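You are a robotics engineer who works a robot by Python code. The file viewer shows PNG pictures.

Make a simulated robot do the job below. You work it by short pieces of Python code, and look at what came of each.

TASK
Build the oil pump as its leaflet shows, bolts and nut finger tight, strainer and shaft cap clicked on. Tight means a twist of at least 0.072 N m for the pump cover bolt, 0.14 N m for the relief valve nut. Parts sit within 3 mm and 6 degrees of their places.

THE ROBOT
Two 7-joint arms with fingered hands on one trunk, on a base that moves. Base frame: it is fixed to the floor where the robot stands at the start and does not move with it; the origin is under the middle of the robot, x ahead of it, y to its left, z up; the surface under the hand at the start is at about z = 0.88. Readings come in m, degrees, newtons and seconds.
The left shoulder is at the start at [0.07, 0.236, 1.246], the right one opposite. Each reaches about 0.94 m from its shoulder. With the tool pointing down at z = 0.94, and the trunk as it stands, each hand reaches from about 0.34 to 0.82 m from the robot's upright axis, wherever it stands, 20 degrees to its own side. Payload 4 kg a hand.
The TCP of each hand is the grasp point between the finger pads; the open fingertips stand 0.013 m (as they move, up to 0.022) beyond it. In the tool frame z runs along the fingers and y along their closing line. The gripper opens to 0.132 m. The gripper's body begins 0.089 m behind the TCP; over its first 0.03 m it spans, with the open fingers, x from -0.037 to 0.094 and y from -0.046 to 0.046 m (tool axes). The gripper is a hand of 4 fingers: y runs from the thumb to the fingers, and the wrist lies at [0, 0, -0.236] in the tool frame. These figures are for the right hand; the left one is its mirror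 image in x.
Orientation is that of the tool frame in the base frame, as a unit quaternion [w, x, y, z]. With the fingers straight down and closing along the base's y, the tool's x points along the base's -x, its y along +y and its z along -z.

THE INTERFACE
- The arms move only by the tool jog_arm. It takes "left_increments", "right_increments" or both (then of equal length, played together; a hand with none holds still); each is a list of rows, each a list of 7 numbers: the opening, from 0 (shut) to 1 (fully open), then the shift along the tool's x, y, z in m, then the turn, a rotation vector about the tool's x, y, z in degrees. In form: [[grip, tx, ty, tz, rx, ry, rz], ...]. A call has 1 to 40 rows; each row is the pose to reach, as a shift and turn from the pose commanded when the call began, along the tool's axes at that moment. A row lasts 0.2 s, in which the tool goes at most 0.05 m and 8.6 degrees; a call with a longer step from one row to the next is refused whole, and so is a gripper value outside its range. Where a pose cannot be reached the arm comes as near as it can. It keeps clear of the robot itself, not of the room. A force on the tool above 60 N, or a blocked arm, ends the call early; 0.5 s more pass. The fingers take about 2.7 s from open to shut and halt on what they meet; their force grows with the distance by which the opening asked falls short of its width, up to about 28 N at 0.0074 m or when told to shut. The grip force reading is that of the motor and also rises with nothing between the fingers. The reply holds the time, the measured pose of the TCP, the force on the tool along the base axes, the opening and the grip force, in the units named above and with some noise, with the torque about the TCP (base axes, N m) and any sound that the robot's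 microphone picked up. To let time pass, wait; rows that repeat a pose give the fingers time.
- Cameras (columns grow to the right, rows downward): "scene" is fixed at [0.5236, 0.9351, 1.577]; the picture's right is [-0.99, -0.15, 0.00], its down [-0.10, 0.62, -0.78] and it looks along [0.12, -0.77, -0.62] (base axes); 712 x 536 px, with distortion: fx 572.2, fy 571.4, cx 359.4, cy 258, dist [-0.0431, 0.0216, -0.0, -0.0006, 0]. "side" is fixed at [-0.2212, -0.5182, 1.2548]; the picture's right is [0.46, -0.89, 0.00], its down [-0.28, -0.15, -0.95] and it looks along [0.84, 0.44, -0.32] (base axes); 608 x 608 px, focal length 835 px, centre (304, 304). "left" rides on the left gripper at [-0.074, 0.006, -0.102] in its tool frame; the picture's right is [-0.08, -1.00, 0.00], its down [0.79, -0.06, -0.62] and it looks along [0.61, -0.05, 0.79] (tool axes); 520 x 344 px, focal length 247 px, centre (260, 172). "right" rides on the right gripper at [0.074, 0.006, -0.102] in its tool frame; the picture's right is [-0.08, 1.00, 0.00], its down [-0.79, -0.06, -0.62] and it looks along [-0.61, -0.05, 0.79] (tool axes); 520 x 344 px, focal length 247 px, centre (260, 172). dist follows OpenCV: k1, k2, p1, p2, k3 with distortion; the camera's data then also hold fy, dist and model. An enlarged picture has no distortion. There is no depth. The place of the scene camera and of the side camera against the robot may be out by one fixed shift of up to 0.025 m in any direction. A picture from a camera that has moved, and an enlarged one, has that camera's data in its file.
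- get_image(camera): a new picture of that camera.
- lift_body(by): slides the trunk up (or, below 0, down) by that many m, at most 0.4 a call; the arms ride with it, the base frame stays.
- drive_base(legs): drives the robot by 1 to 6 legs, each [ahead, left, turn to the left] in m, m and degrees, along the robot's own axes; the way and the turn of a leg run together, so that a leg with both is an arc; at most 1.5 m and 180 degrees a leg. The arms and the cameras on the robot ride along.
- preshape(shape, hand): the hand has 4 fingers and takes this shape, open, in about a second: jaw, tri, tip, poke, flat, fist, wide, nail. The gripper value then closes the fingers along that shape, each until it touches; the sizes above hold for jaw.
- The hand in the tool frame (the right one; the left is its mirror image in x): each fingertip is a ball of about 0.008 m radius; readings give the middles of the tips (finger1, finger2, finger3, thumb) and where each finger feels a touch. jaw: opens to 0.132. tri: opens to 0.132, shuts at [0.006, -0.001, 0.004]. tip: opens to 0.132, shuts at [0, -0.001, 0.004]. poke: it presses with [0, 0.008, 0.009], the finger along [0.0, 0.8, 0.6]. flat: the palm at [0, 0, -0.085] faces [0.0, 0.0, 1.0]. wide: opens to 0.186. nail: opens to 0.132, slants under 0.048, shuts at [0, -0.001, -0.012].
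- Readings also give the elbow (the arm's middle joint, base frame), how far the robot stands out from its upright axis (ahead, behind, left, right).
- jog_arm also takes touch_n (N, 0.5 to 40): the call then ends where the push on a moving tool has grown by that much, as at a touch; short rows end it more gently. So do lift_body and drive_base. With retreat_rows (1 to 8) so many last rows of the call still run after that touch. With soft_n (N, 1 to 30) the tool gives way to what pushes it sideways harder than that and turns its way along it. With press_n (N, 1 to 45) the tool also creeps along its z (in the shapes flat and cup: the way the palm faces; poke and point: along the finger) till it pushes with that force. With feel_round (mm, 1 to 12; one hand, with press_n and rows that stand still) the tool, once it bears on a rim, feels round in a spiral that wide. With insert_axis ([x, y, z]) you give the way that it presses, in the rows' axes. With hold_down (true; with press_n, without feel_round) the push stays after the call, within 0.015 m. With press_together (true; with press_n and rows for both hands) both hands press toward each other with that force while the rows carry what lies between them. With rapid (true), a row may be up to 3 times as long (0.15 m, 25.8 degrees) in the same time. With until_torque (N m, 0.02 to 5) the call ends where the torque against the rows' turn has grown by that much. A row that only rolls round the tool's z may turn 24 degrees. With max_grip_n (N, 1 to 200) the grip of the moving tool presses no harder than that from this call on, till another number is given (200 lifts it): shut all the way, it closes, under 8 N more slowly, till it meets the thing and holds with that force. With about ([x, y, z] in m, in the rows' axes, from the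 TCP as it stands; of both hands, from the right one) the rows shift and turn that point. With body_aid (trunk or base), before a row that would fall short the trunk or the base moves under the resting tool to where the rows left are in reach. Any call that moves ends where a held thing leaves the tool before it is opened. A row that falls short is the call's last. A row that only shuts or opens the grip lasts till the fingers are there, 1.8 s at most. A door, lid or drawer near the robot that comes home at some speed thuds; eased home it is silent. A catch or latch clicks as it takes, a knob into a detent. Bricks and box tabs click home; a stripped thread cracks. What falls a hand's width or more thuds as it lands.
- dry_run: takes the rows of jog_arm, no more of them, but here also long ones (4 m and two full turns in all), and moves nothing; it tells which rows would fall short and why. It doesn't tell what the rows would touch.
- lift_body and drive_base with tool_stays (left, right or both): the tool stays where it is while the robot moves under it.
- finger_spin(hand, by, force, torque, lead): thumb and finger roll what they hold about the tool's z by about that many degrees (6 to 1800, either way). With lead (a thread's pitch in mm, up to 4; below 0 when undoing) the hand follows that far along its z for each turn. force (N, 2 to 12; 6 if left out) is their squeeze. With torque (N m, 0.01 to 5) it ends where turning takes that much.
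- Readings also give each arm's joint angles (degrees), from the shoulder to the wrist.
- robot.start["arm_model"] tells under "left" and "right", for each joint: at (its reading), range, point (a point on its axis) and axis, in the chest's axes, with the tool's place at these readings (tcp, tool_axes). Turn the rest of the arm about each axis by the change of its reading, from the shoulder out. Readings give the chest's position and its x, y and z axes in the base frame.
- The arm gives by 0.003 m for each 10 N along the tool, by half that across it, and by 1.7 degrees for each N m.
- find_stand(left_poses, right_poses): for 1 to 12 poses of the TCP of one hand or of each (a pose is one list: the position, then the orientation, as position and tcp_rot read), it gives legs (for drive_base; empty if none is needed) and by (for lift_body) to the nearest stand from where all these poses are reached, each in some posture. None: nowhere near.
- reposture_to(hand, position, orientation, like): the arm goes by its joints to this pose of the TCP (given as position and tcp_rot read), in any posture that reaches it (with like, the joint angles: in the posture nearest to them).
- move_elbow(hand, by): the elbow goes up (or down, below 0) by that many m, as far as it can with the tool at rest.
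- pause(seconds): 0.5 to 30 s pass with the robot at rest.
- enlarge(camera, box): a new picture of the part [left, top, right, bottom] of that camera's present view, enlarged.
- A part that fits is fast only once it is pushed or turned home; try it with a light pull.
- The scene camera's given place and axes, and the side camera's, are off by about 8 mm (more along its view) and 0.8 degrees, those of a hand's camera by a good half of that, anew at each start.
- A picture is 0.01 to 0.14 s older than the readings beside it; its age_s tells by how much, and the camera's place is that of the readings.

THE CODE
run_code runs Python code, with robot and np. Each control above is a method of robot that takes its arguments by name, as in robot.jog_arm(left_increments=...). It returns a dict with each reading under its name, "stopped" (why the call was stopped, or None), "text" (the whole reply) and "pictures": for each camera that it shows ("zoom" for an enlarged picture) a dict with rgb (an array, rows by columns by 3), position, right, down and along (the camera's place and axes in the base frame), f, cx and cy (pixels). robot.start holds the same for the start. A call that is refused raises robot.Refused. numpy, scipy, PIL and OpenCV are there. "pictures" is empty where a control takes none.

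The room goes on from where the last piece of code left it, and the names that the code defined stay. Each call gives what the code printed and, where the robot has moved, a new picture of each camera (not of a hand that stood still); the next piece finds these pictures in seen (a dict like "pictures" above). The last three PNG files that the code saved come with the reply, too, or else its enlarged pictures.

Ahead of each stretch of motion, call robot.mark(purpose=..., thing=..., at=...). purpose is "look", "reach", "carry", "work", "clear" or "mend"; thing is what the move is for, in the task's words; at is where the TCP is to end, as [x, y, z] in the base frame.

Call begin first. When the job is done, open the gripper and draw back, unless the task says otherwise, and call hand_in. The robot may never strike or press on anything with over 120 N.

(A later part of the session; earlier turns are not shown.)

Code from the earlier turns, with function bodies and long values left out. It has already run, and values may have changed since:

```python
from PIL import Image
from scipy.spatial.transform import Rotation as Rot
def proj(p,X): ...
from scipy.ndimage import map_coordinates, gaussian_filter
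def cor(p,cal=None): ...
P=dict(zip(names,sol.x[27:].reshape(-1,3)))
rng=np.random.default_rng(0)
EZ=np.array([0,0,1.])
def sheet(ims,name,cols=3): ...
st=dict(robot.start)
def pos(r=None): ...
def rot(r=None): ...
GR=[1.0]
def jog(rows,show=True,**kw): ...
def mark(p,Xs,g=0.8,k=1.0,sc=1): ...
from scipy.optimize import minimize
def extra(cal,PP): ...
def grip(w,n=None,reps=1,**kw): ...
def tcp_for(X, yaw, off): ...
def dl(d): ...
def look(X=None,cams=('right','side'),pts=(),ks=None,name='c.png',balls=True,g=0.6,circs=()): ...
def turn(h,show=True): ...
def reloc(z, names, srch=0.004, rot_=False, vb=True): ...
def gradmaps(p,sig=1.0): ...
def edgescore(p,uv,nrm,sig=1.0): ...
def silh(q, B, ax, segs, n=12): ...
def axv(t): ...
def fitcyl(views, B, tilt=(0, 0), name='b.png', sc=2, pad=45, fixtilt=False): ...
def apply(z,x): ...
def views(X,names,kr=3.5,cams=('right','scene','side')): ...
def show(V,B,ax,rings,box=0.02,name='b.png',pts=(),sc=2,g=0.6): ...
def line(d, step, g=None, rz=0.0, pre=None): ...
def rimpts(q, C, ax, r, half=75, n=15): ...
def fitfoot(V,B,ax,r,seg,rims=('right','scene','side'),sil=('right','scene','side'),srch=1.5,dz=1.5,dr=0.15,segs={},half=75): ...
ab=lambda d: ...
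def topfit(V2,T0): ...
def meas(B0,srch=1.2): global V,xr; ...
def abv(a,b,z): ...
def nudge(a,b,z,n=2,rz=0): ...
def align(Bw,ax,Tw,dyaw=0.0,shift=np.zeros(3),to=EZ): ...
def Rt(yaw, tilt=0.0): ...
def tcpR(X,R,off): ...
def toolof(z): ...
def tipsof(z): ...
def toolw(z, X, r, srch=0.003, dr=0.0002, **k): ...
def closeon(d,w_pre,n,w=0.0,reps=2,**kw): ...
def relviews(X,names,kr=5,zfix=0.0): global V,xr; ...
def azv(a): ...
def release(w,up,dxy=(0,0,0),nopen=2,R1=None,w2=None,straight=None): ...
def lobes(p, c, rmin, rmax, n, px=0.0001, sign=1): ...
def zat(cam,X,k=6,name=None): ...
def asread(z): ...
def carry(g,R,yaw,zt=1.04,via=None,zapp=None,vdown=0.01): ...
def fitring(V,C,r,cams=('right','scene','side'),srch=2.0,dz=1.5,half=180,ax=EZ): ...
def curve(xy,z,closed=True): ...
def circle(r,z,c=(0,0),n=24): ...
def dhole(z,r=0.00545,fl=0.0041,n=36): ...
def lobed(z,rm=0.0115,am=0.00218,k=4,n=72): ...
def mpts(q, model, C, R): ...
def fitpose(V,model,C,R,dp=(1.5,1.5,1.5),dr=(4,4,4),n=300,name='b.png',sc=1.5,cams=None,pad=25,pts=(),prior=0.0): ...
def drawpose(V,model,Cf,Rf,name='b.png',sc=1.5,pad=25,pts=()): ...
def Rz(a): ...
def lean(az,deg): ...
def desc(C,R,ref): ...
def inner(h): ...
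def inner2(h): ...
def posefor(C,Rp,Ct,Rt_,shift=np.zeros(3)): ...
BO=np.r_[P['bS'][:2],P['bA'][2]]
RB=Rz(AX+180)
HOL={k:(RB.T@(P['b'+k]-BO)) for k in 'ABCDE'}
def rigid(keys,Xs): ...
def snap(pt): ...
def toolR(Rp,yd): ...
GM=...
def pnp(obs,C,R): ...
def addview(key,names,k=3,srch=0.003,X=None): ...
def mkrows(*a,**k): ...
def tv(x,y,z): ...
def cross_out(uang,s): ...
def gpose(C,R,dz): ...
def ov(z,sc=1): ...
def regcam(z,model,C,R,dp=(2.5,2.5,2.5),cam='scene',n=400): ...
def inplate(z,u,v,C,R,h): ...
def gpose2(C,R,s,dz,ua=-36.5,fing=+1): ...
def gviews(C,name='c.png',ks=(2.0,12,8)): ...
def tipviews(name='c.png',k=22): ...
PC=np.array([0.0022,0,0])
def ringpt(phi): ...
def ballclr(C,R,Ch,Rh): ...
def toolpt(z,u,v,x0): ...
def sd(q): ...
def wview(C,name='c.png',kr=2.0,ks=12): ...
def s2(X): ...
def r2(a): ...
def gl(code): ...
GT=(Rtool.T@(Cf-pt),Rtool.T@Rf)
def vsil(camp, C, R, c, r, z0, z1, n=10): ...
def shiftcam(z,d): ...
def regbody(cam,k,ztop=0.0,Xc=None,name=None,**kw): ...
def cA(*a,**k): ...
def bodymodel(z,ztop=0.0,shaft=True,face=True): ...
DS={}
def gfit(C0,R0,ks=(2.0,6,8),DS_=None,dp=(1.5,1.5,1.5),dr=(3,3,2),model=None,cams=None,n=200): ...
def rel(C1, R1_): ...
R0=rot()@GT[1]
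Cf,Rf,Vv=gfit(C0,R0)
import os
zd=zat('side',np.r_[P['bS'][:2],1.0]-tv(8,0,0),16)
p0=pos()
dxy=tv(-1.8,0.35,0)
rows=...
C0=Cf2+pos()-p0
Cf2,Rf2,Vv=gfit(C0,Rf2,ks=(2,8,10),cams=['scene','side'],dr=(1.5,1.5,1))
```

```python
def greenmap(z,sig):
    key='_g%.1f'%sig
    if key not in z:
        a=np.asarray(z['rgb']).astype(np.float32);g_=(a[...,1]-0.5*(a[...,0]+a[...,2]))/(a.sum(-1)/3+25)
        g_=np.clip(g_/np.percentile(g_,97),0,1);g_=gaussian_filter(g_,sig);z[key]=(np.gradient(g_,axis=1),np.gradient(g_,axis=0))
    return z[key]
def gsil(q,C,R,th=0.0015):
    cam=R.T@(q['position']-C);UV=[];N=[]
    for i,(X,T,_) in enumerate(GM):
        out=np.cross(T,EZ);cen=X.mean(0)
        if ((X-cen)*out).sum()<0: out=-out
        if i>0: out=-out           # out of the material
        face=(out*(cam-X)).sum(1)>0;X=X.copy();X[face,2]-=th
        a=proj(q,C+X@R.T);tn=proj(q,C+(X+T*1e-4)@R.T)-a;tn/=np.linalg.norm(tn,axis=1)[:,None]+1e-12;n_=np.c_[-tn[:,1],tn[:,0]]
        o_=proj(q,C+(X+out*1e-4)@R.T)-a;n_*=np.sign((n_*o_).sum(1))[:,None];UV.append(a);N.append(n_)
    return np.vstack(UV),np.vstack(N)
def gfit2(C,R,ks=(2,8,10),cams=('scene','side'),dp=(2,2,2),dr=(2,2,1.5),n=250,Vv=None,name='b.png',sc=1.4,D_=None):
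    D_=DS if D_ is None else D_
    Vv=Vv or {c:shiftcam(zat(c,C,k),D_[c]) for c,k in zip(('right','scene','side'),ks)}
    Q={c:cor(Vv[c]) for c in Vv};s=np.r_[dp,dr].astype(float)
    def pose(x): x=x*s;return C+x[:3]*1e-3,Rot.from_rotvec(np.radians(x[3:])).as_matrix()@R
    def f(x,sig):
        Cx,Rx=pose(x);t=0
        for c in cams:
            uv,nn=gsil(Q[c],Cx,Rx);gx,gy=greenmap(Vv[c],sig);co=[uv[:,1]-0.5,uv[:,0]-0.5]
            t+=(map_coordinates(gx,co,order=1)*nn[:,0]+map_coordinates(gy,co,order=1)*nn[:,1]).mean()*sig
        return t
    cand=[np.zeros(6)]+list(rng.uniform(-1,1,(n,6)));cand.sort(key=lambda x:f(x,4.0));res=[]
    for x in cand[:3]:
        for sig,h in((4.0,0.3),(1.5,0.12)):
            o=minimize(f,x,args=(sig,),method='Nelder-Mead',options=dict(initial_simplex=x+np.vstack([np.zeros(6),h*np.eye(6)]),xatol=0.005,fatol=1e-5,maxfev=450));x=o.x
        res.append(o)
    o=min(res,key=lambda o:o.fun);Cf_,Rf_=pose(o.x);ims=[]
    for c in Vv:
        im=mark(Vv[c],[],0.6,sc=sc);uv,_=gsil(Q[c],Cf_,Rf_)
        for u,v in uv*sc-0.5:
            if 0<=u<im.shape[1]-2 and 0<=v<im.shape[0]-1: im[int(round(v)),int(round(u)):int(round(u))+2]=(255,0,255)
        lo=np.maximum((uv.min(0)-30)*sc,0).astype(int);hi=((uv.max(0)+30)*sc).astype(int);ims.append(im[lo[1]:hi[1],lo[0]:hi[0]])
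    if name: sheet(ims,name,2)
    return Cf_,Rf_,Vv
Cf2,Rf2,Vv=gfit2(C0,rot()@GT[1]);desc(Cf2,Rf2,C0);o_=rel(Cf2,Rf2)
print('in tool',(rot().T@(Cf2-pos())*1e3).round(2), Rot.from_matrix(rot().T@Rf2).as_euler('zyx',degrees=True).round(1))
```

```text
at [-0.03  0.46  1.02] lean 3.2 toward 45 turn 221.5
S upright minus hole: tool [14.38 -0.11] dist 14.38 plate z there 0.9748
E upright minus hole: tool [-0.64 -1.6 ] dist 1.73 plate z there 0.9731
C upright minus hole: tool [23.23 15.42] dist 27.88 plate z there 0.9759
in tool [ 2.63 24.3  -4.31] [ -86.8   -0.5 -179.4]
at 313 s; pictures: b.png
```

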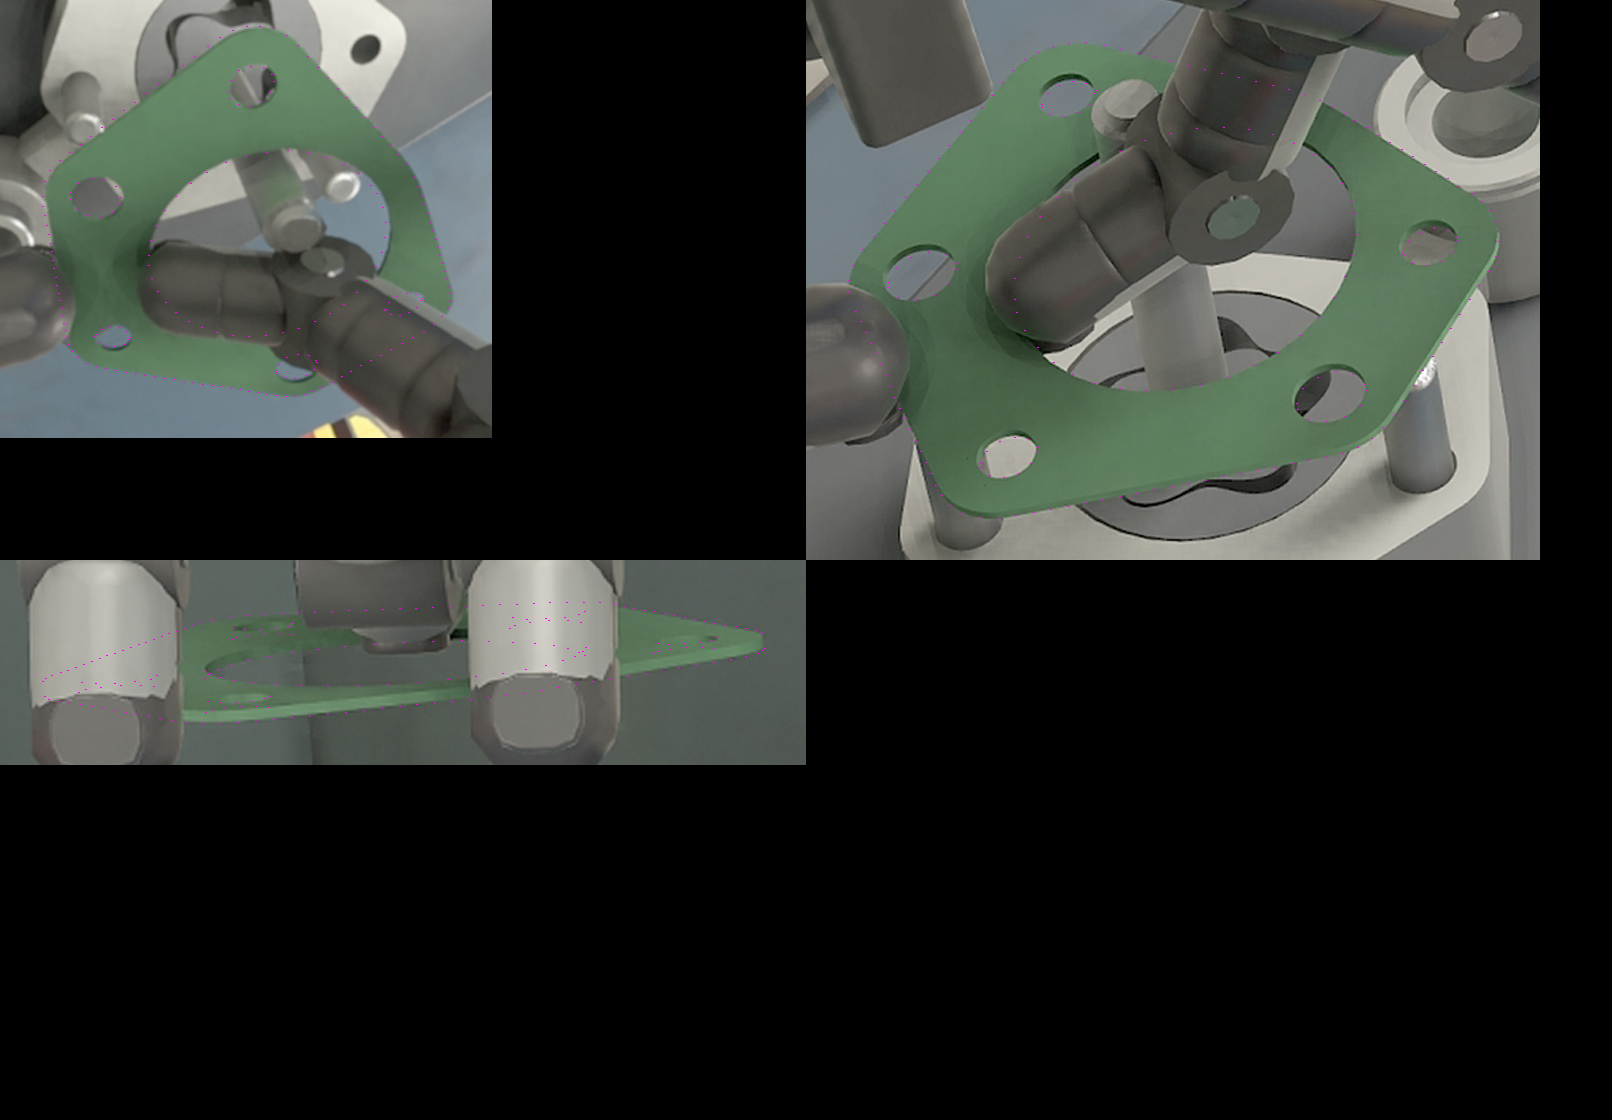

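```python
p0=pos();R0_=rot()
Ew=Cf2+Rf2@HOL['E']
dE=np.r_[(P['bE']-Ew)[:2]*0.8,0.9500-Ew[2]]
Rc=Rot.from_rotvec(R0_[:,0]*np.radians(-1.3)).as_matrix()
print('far side rises',(Rc@R0_[:,1]-R0_[:,1])[2])
pT=Ew+dE+Rc@(p0-Ew)
robot.mark(purpose='carry',thing='gasket',at=[float(v) for v in pT])
d=pT-p0;n=9
rows=[[GR[0]]+dl(np.r_[d[:2]*min(1,i/4),d[2]*f])+[-1.3*min(1,i/6),0,0] for i,f in enumerate((0.08,0.2,0.34,0.48,0.62,0.76,0.88,0.96,1.0),1)]
r=jog(rows,touch_n=2)
print(st.get('right_touch'),st['right_grip_width'])
C0=Cf2+dE
Cf2,Rf2,Vv=gfit2(C0,Rc@Rf2);desc(Cf2,Rf2,C0);o_=rel(Cf2,Rf2)
```

```text
far side rises 0.02262213511142934
t 315.2 p [0.7965 0.4807 0.9452] yaw 128.4 tilt [-4.37 -2.98] F [0.0, 0.7, 0.5] w 0.01 gf 1.8 | stop: None
    ['right_touch: [-, [0.0005, 0.0065, -0.0027], -, [0.0028, -0.0098, -0.0046]]', "right joints allow a turn about the tool's z of: [230.0, -150.0]"]
[None, [0.0005, 0.0065, -0.0027], None, [0.0028, -0.0098, -0.0046]] 0.01
at [-0.07  0.03  0.65] lean 4.6 toward 42 turn 221.4
S upright minus hole: tool [14.96  1.19] dist 15.01 plate z there 0.9524
E upright minus hole: tool [-0.06 -0.38] dist 0.39 plate z there 0.9499
C upright minus hole: tool [23.78 16.79] dist 29.12 plate z there 0.9541
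at 315 s; pictures: scene, right, side, b.png
```

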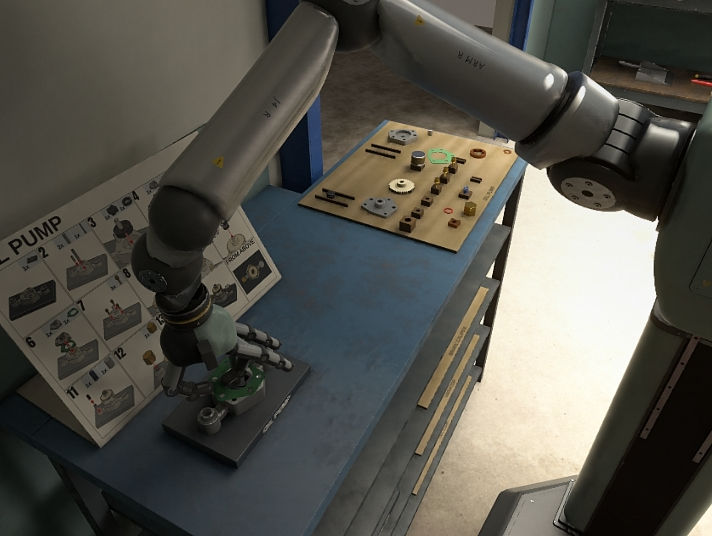

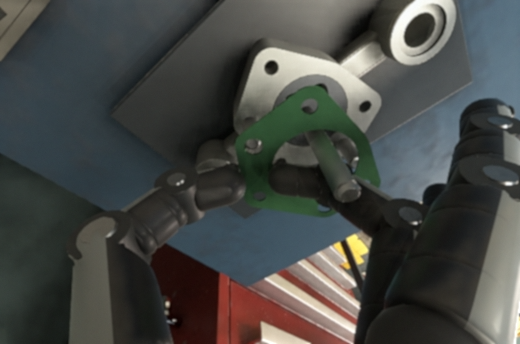

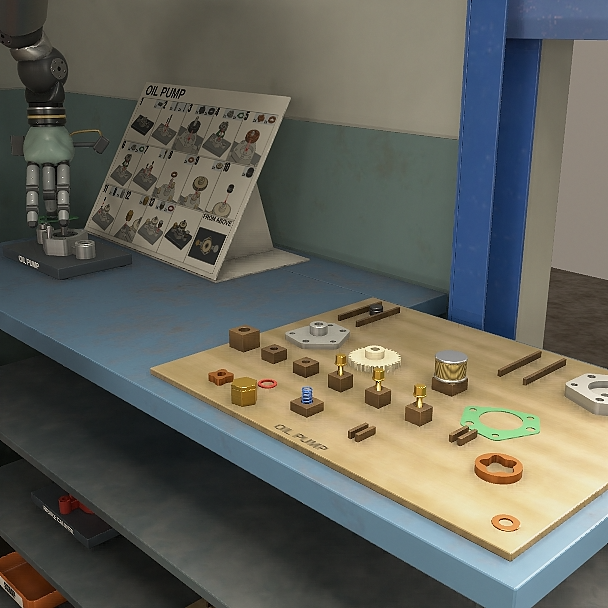

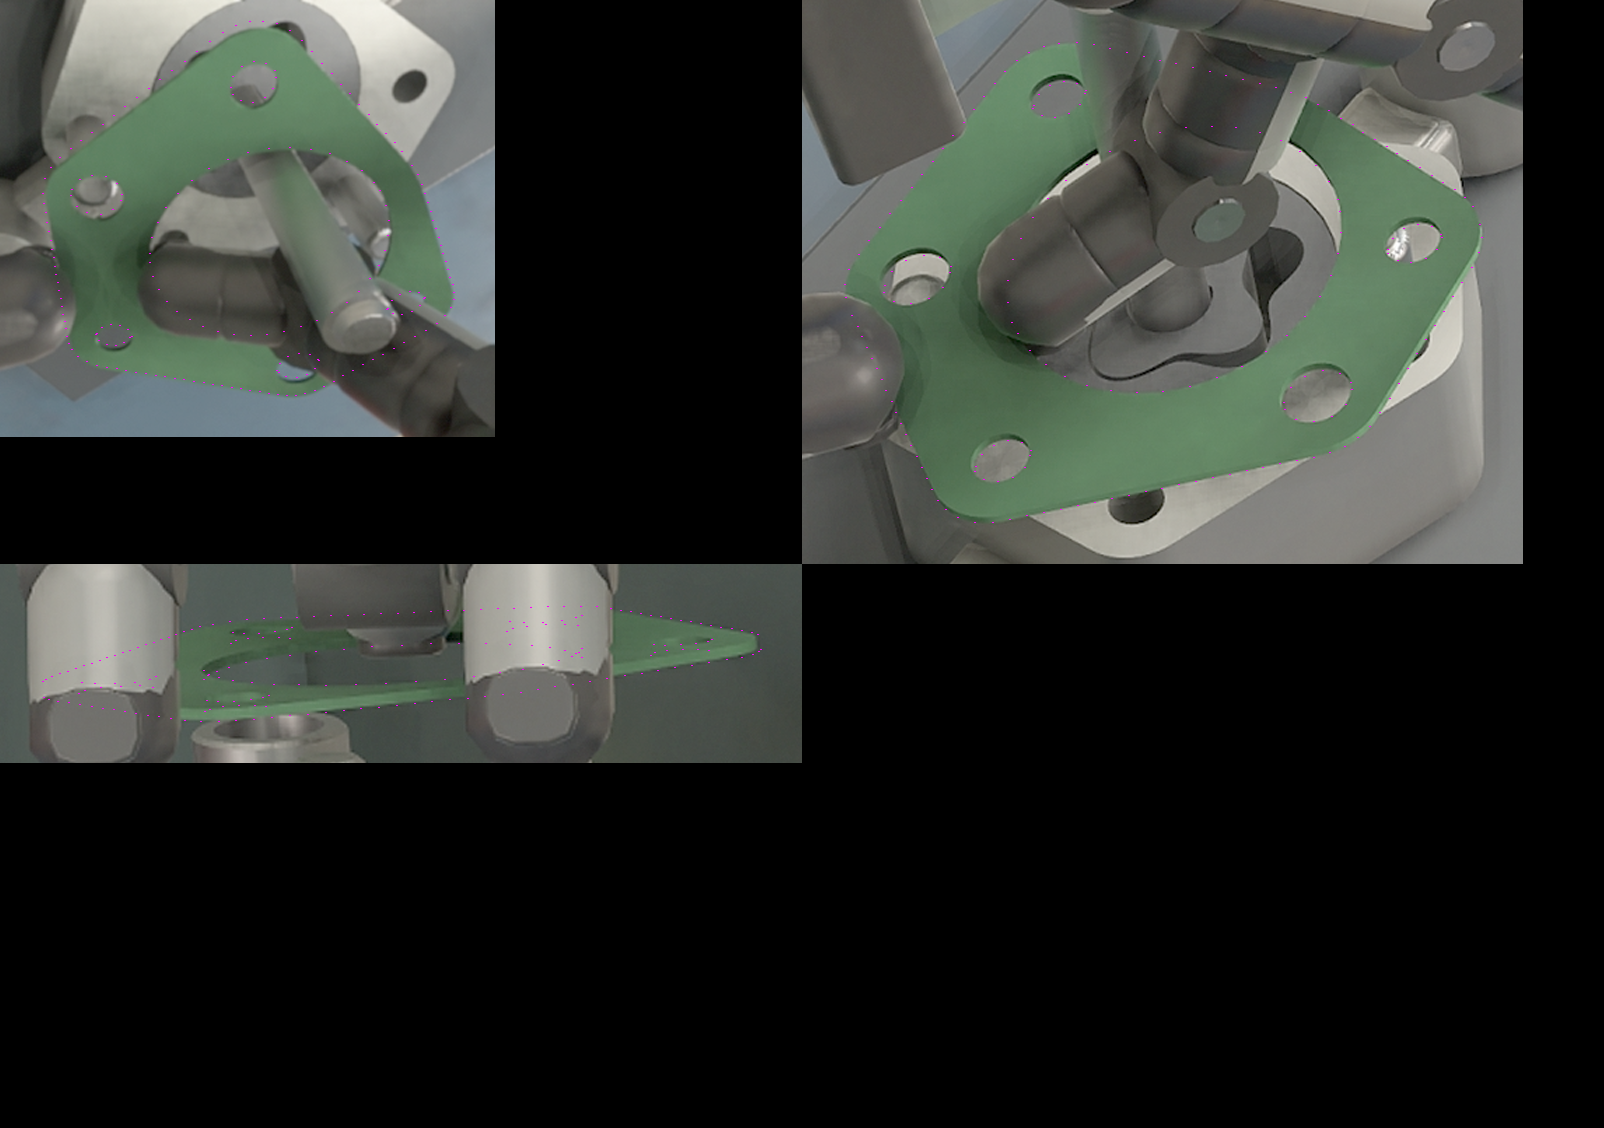

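```python
def ringdraw(z,rings,sc=1.0,g=0.6):
    im=mark(z,[],g,sc=sc);q=cor(z)
    for (c,r_,col,*Rr) in rings:
        t=np.linspace(0,2*np.pi,36,endpoint=False);X=np.c_[r_*np.cos(t),r_*np.sin(t),0*t]
        if Rr: X=X@Rr[0].T
        for u,v in proj(q,X+c)*sc-0.5:
            if 0<=u<im.shape[1]-2 and 0<=v<im.shape[0]-2: im[int(round(v)):int(round(v))+2,int(round(u)):int(round(u))+2]=col
    return im
Ew=Cf2+Rf2@HOL['E'];dT=np.r_[P['bE'][:2],0.946]
DS['right'],_,_=regbody('right',2.0)
ims=[]
for cam,k,s_ in(('scene',30,1.0),('right',8,1.37)):
    z=shiftcam(zat(cam,Ew,k),DS[cam]);ims.append(ringdraw(z,[(Ew,0.0043,(255,0,255),Rf2),(dT,0.003,(0,255,255)),(dT-[0,0,0.0009],0.0039,(255,255,0))],s_))
z=zat('side',BO+[0,0,0.02],10);ims.append(ringdraw(z,[(np.r_[P['bC'][:2],0.946],0.003,(0,255,255)),(dT,0.003,(0,255,255))]))
sheet(ims,'c.png',2)
```

```text
right body seen off by [ 0.73 -2.95] [-2.1  1.7  1.4]
at 315 s; pictures: c.png
```

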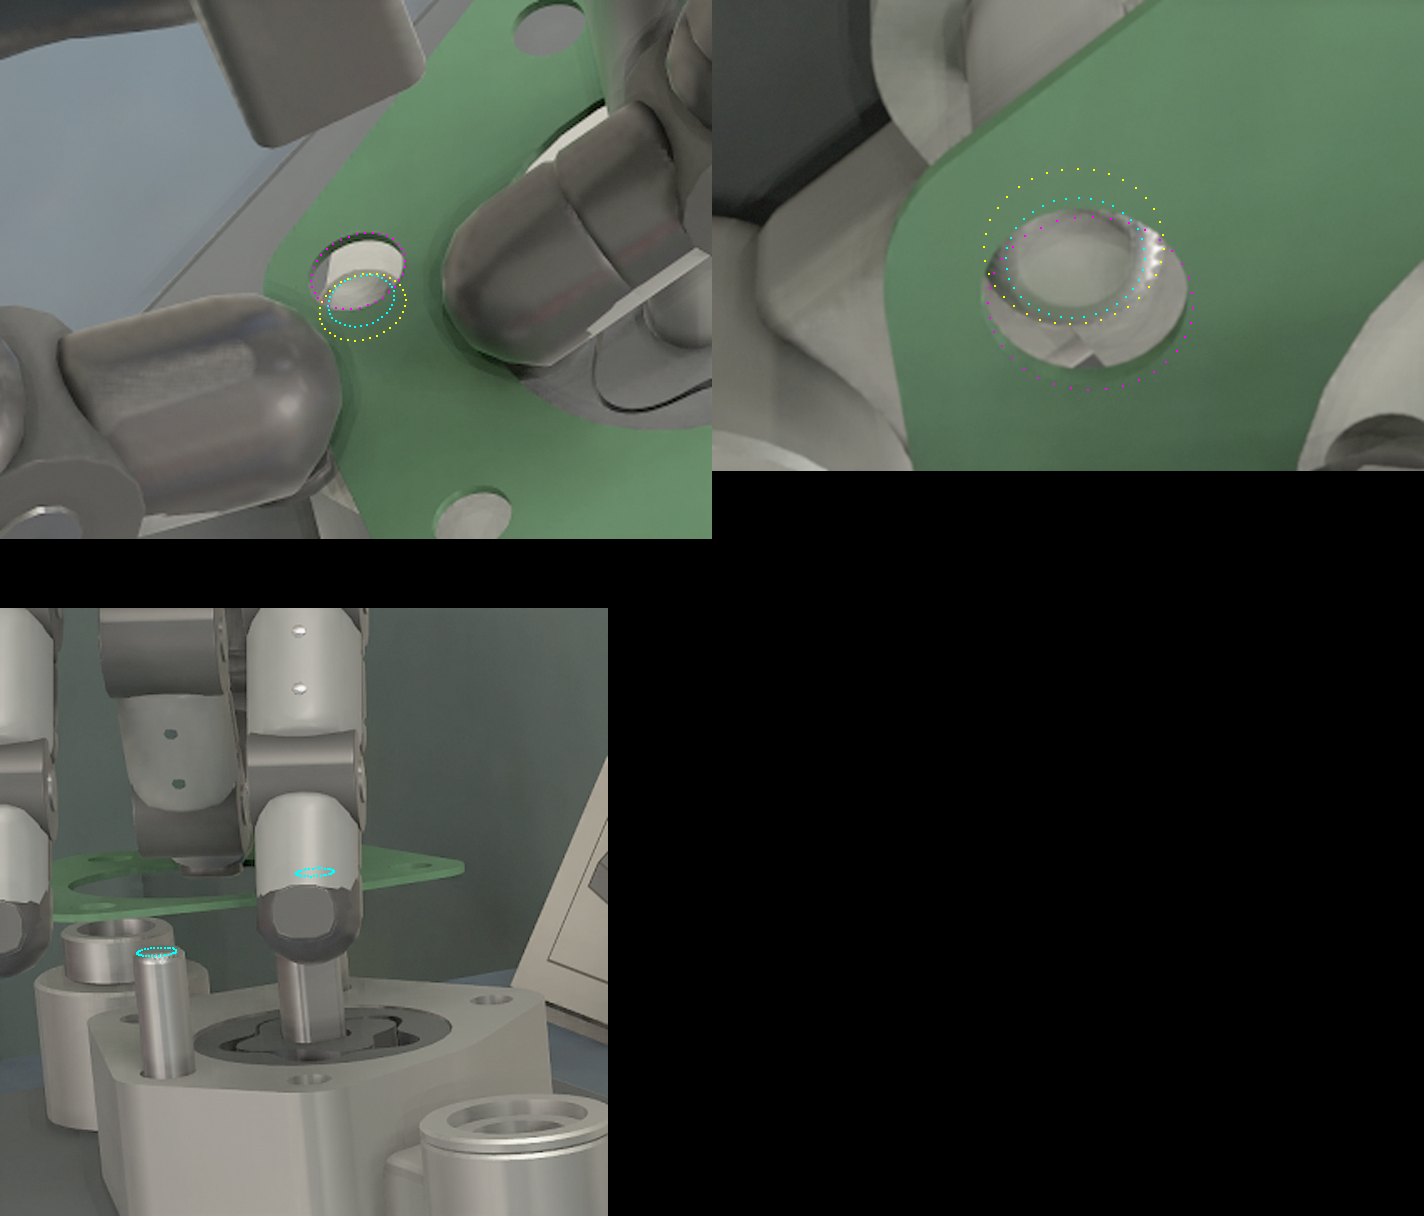

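```python
p0=pos()
dxy=tv(-0.1,-0.4,0);dxy[2]=0
robot.mark(purpose='work',thing='gasket',at=[float(v) for v in p0+dxy+[0,0,-0.0065]])
rows=[[GR[0]]+dl(dxy*min(1,i/2)+[0,0,-0.0065*i/8])+[0,0,0] for i in range(1,9)]
r=jog(rows,touch_n=1.5)
print(st.get('right_touch'),st['right_grip_width'])
C0=Cf2+dxy+[0,0,-0.0065]
Cf2,Rf2,Vv=gfit2(C0,Rf2,dr=(4,4,2));desc(Cf2,Rf2,C0);o_=rel(Cf2,Rf2)
```

```text
t 317.0 p [0.7972 0.4787 0.9378] yaw 128.4 tilt [-4.37 -2.98] F [-0.4, 0.8, 0.1] w 0.01 gf 2.2 | stop: None
    ['right_touch: [-, [0.0011, 0.008, -0.0024], -, [0.0017, -0.0104, -0.0039]]', "right joints allow a turn about the tool's z of: [230.0, -150.0]"]
[None, [0.0011, 0.008, -0.0024], None, [0.0017, -0.0104, -0.0039]] 0.01
at [ 0.17 -0.88 -0.15] lean 5.6 toward 39 turn 221.4
S upright minus hole: tool [14.44  0.95] dist 14.47 plate z there 0.9457
E upright minus hole: tool [-0.58 -0.68] dist 0.89 plate z there 0.9427
C upright minus hole: tool [23.26 16.59] dist 28.57 plate z there 0.9480
at 317 s; pictures: scene, right, side, b.png
```

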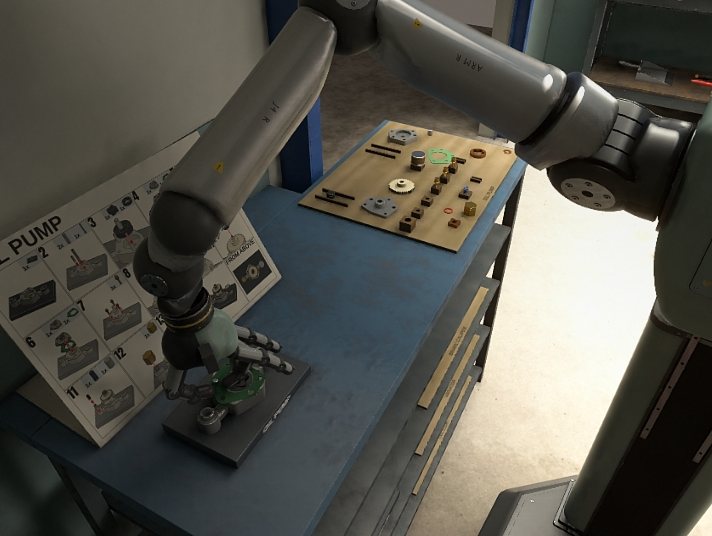

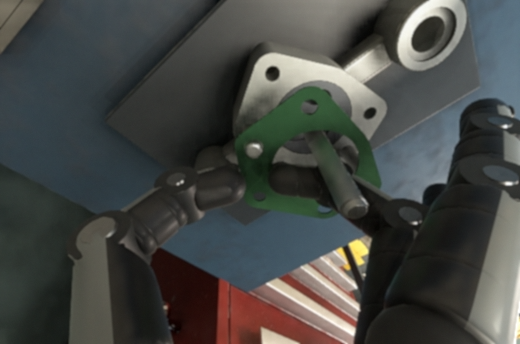

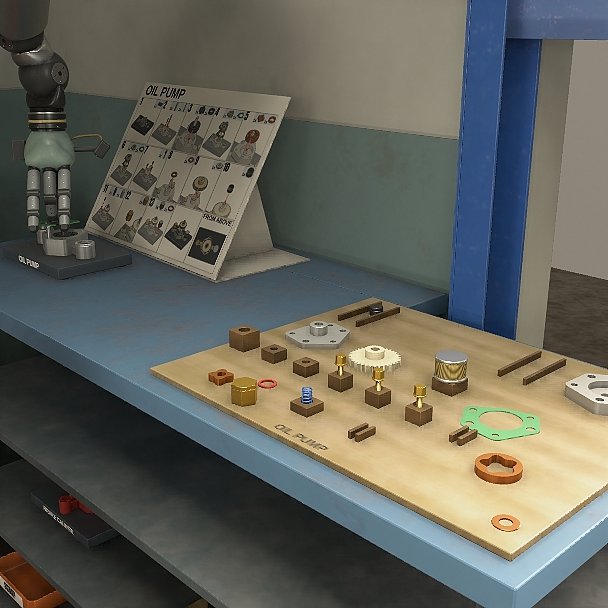

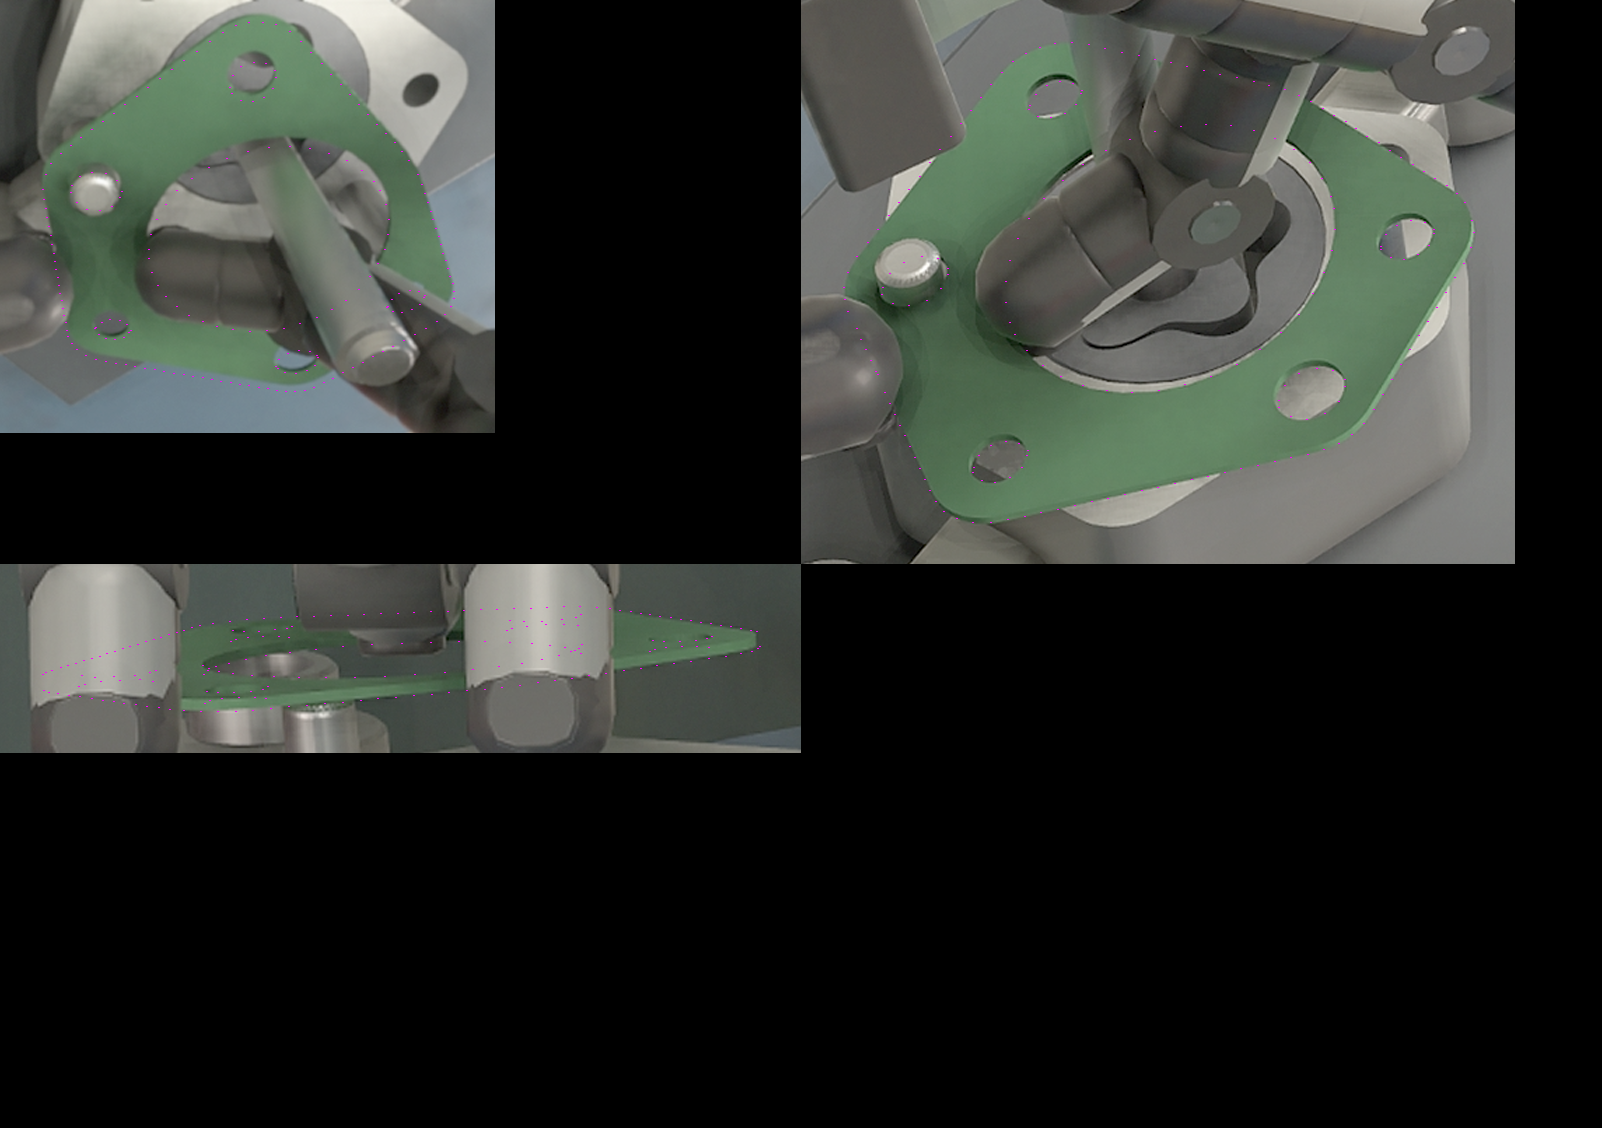

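```python
p0=pos()
robot.mark(purpose='work',thing='gasket',at=[float(v) for v in p0+tv(0.5,10,0)])
rows=[[GR[0],0.0004*i/6,0.0034*i/6,0,0,0,0] for i in range(1,7)]
r=jog(rows,touch_n=4)
print(st.get('right_touch'),st['right_grip_width'])
def hinge(C,R,d):
    Ew=C+R@HOL['E'];Rc=Rot.from_rotvec(R[:,2]*np.radians(d)).as_matrix();return Ew+Rc@(C-Ew),Rc@R
def hfit(C,R,rng_=(-3,32),ks=(2,8,10),**kw):
    Cm_=hinge(C,R,np.mean(rng_)*0.5)[0]
    Vv={c:shiftcam(zat(c,Cm_,k),DS[c]) for c,k in zip(('right','scene','side'),ks)};q=cor(Vv['scene']);gx,gy=greenmap(Vv['scene'],4.0)
    def f(d):
        uv,nn=gsil(q,*hinge(C,R,d));co=[uv[:,1]-0.5,uv[:,0]-0.5];return (map_coordinates(gx,co,order=1)*nn[:,0]+map_coordinates(gy,co,order=1)*nn[:,1]).mean()
    d=min(np.arange(rng_[0],rng_[1],0.5),key=f)
    return gfit2(*hinge(C,R,d),Vv=Vv,**kw)
Cf2,Rf2,Vv=hfit(Cf2,Rf2,dr=(4,4,2));desc(Cf2,Rf2,BO);o_=rel(Cf2,Rf2)
```

```text
t 319.1 p [0.795  0.477  0.9396] yaw 128.4 tilt [-4.37 -2.98] F [1.4, 2.1, -0.3] w 0.0099 gf 2.2 | stop: None
    ['right_touch: [-, [-0.0012, 0.0072, -0.0035], -, [0.0046, -0.0099, -0.0038]]', "right joints allow a turn about the tool's z of: [230.0, -150.0]"]
[None, [-0.0012, 0.0072, -0.0035], None, [0.0046, -0.0099, -0.0038]] 0.0099
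at [-11.11   9.12  20.35] lean 5.5 toward 40 turn 222.0
S upright minus hole: tool [14.15 -0.62] dist 14.17 plate z there 0.9468
E upright minus hole: tool [-0.6 -2.1] dist 2.19 plate z there 0.9439
C upright minus hole: tool [22.9  14.74] dist 27.23 plate z there 0.9489
at 319 s; pictures: scene, side, b.png
```

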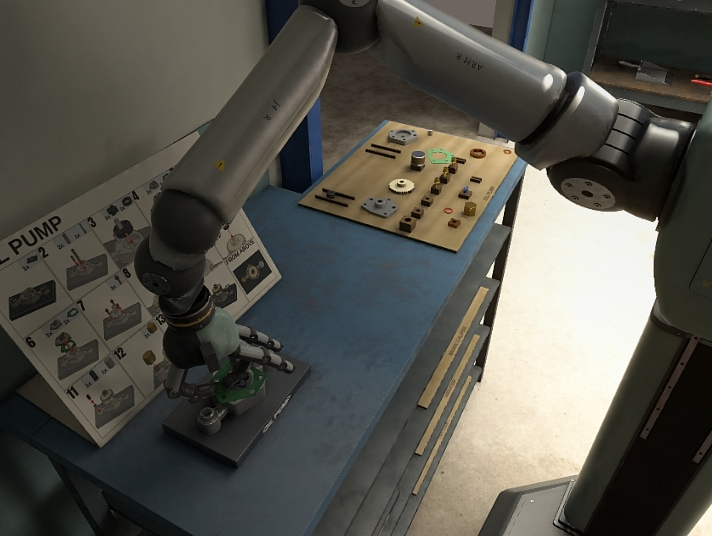

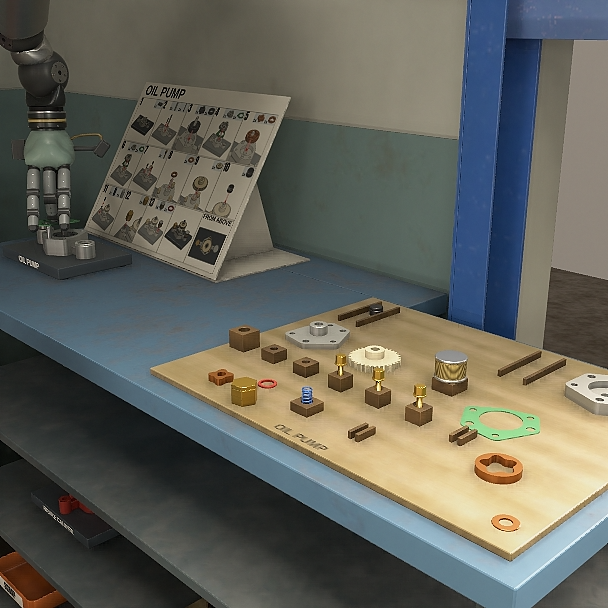

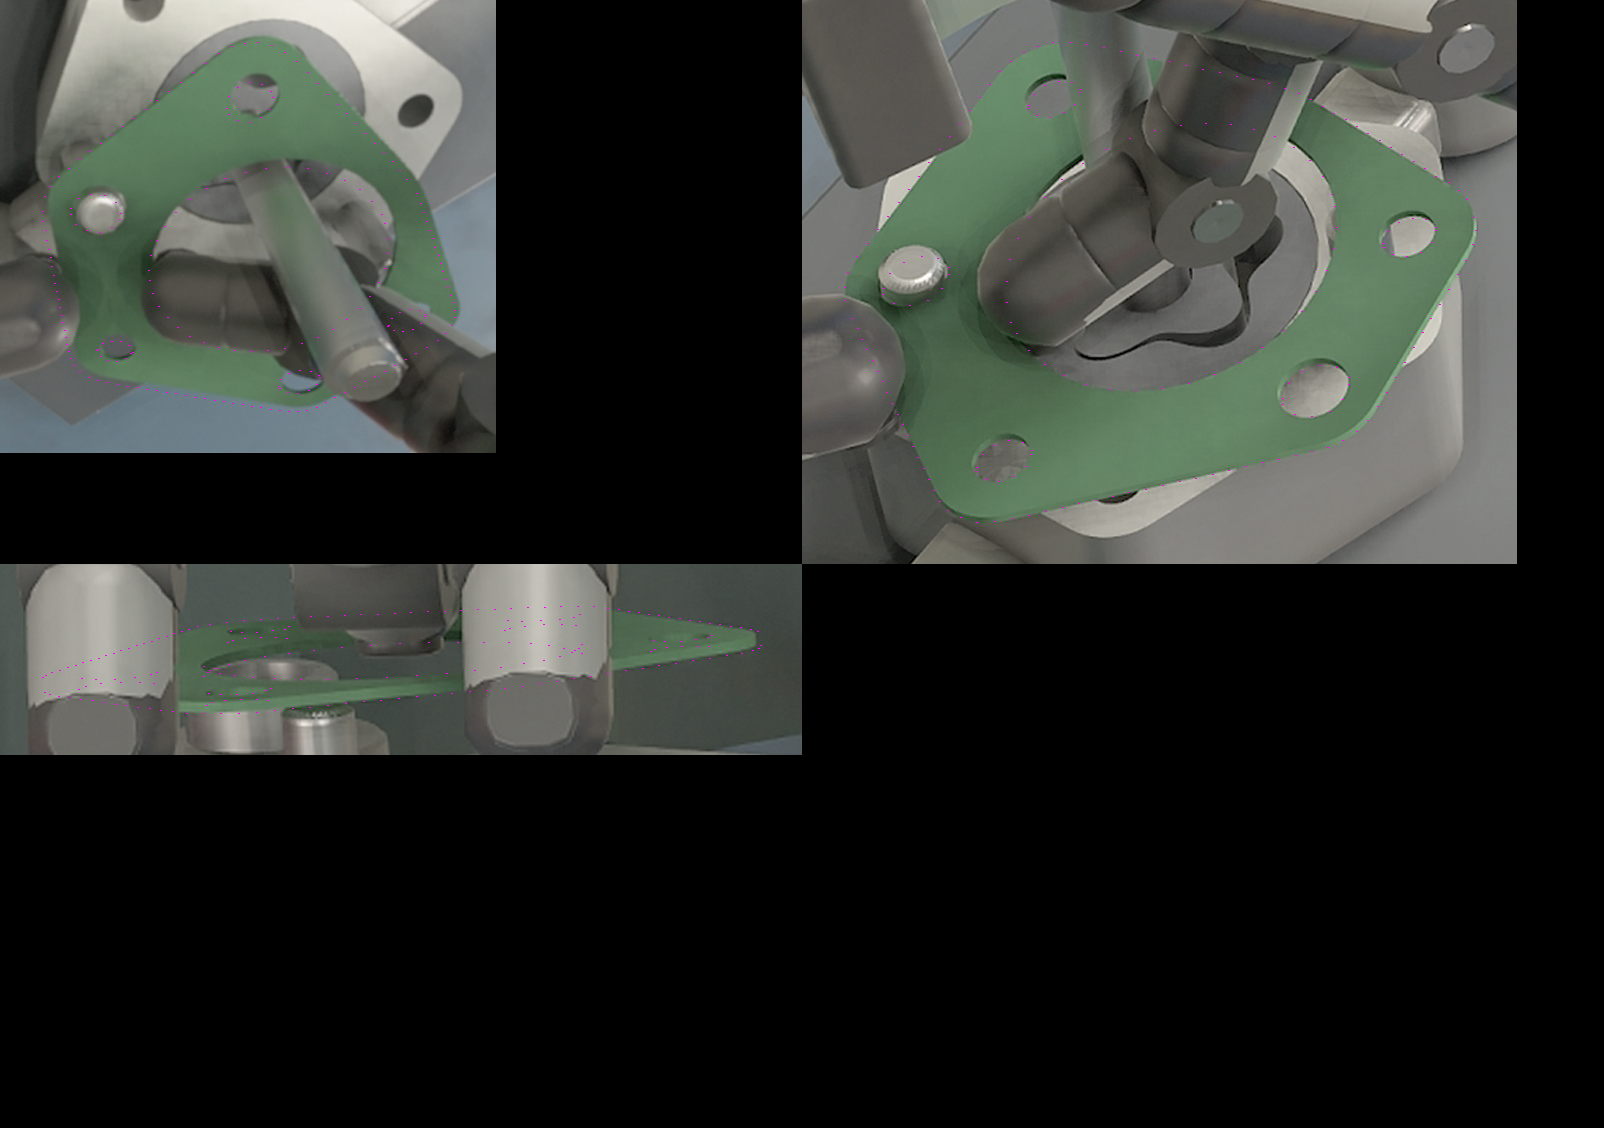

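```python
ims=[]
for cam,k in(('scene',8),('side',12)):
    d,z,m=regbody(cam,k,Xc=BO+[0,0,0.008])
    drawpose({cam:shiftcam(z,DS[cam])},m,BO,RB,'x.png',1.4);ims.append(np.array(Image.open('x.png')))
Ew=Cf2+Rf2@HOL['E']
for cam,k,s_ in(('scene',30,1.0),):
    z=shiftcam(zat(cam,Ew,k),DS[cam]);ims.append(ringdraw(z,[(Ew,0.0043,(255,0,255),Rf2),(dT,0.003,(0,255,255))],s_))
z=zat('right',pos(),3.5);ims.append(mark(z,[],0.6,sc=1.4))
sheet(ims,'c.png',2)
```

```text
scene body seen off by [ 0.45 -0.01] [-0.4 -0.2  0. ]
side body seen off by [-0.16  0.06] [-0.1  0.1 -0.1]
at 319 s; pictures: x.png, c.png
```

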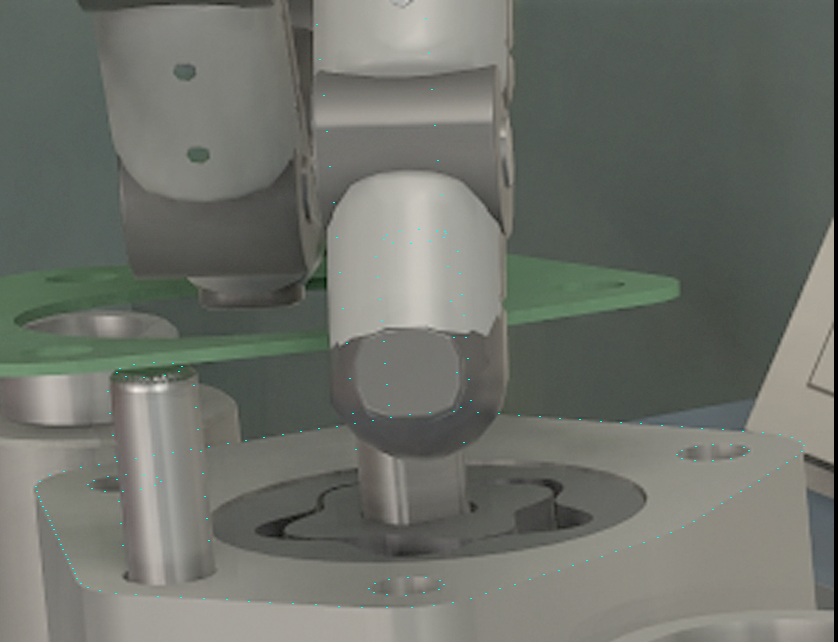

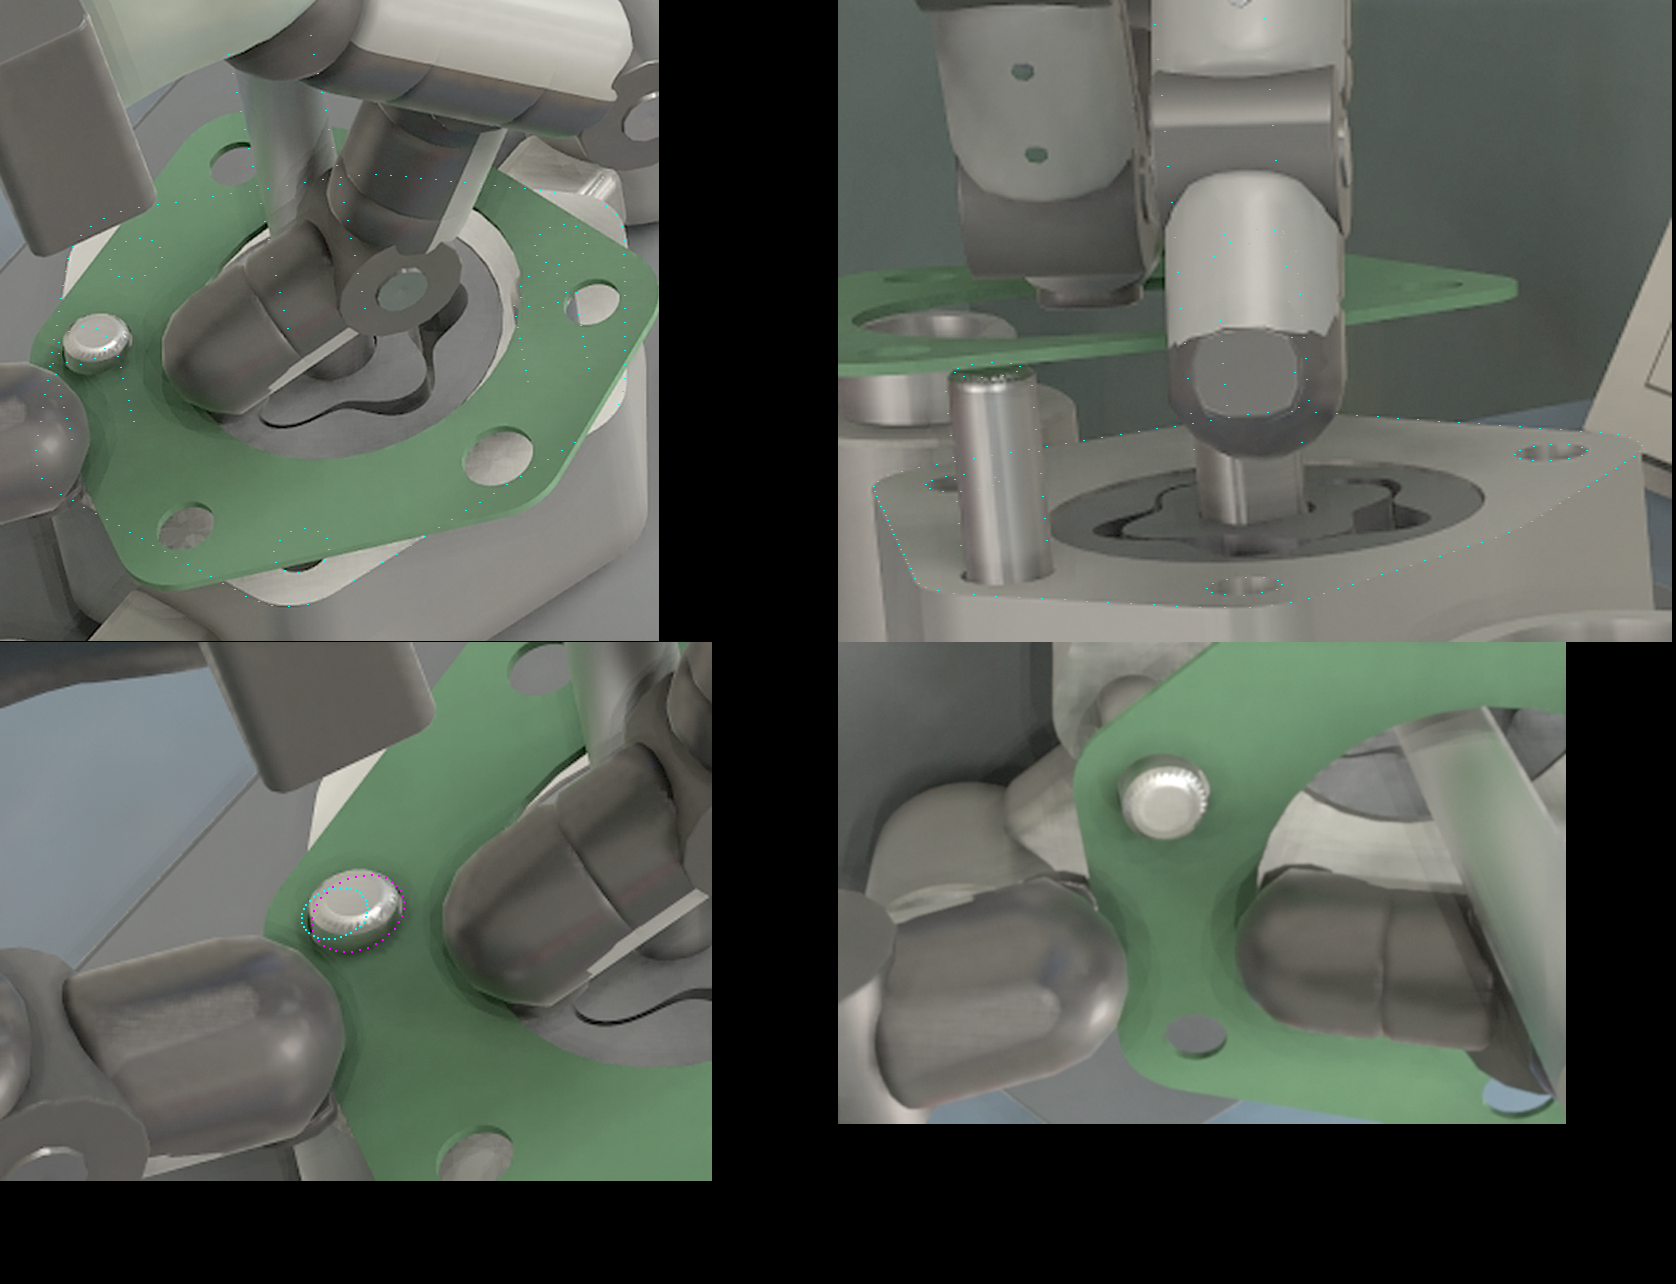

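```python
p0=pos()
rows=[[GR[0],0.0002*i/8,0.003*i/8,0.0018*min(1,i/4),0,0,0] for i in range(1,9)]
r=jog(rows,touch_n=3,max_grip_n=1.2)
print(st.get('right_touch'),st['right_grip_width'])
Cf2,Rf2,Vv=hfit(Cf2-[0,0,0.001],Rf2,dr=(4,4,2));desc(Cf2,Rf2,BO);o_=rel(Cf2,Rf2)
```

```text
t 321.8 p [0.7923 0.4742 0.9381] yaw 128.4 tilt [-4.41 -3.08] F [0.0, -0.3, 0.6] w 0.0099 gf 1.3 | stop: None
    ['right_touch: [-, [-0.0011, 0.0069, -0.0048], -, [0.0012, -0.0092, -0.0047]]', "right joints allow a turn about the tool's z of: [230.0, -150.0]"]
[None, [-0.0011, 0.0069, -0.0048], None, [0.0012, -0.0092, -0.0047]] 0.0099
at [-6.79  8.34 18.92] lean 9.0 toward 38 turn 237.2
S upright minus hole: tool [9.54 1.23] dist 9.62 plate z there 0.9456
E upright minus hole: tool [2.94 2.2 ] dist 3.67 plate z there 0.9408
C upright minus hole: tool [15.18  9.26] dist 17.79 plate z there 0.9493
at 322 s; pictures: scene, side, b.png
```

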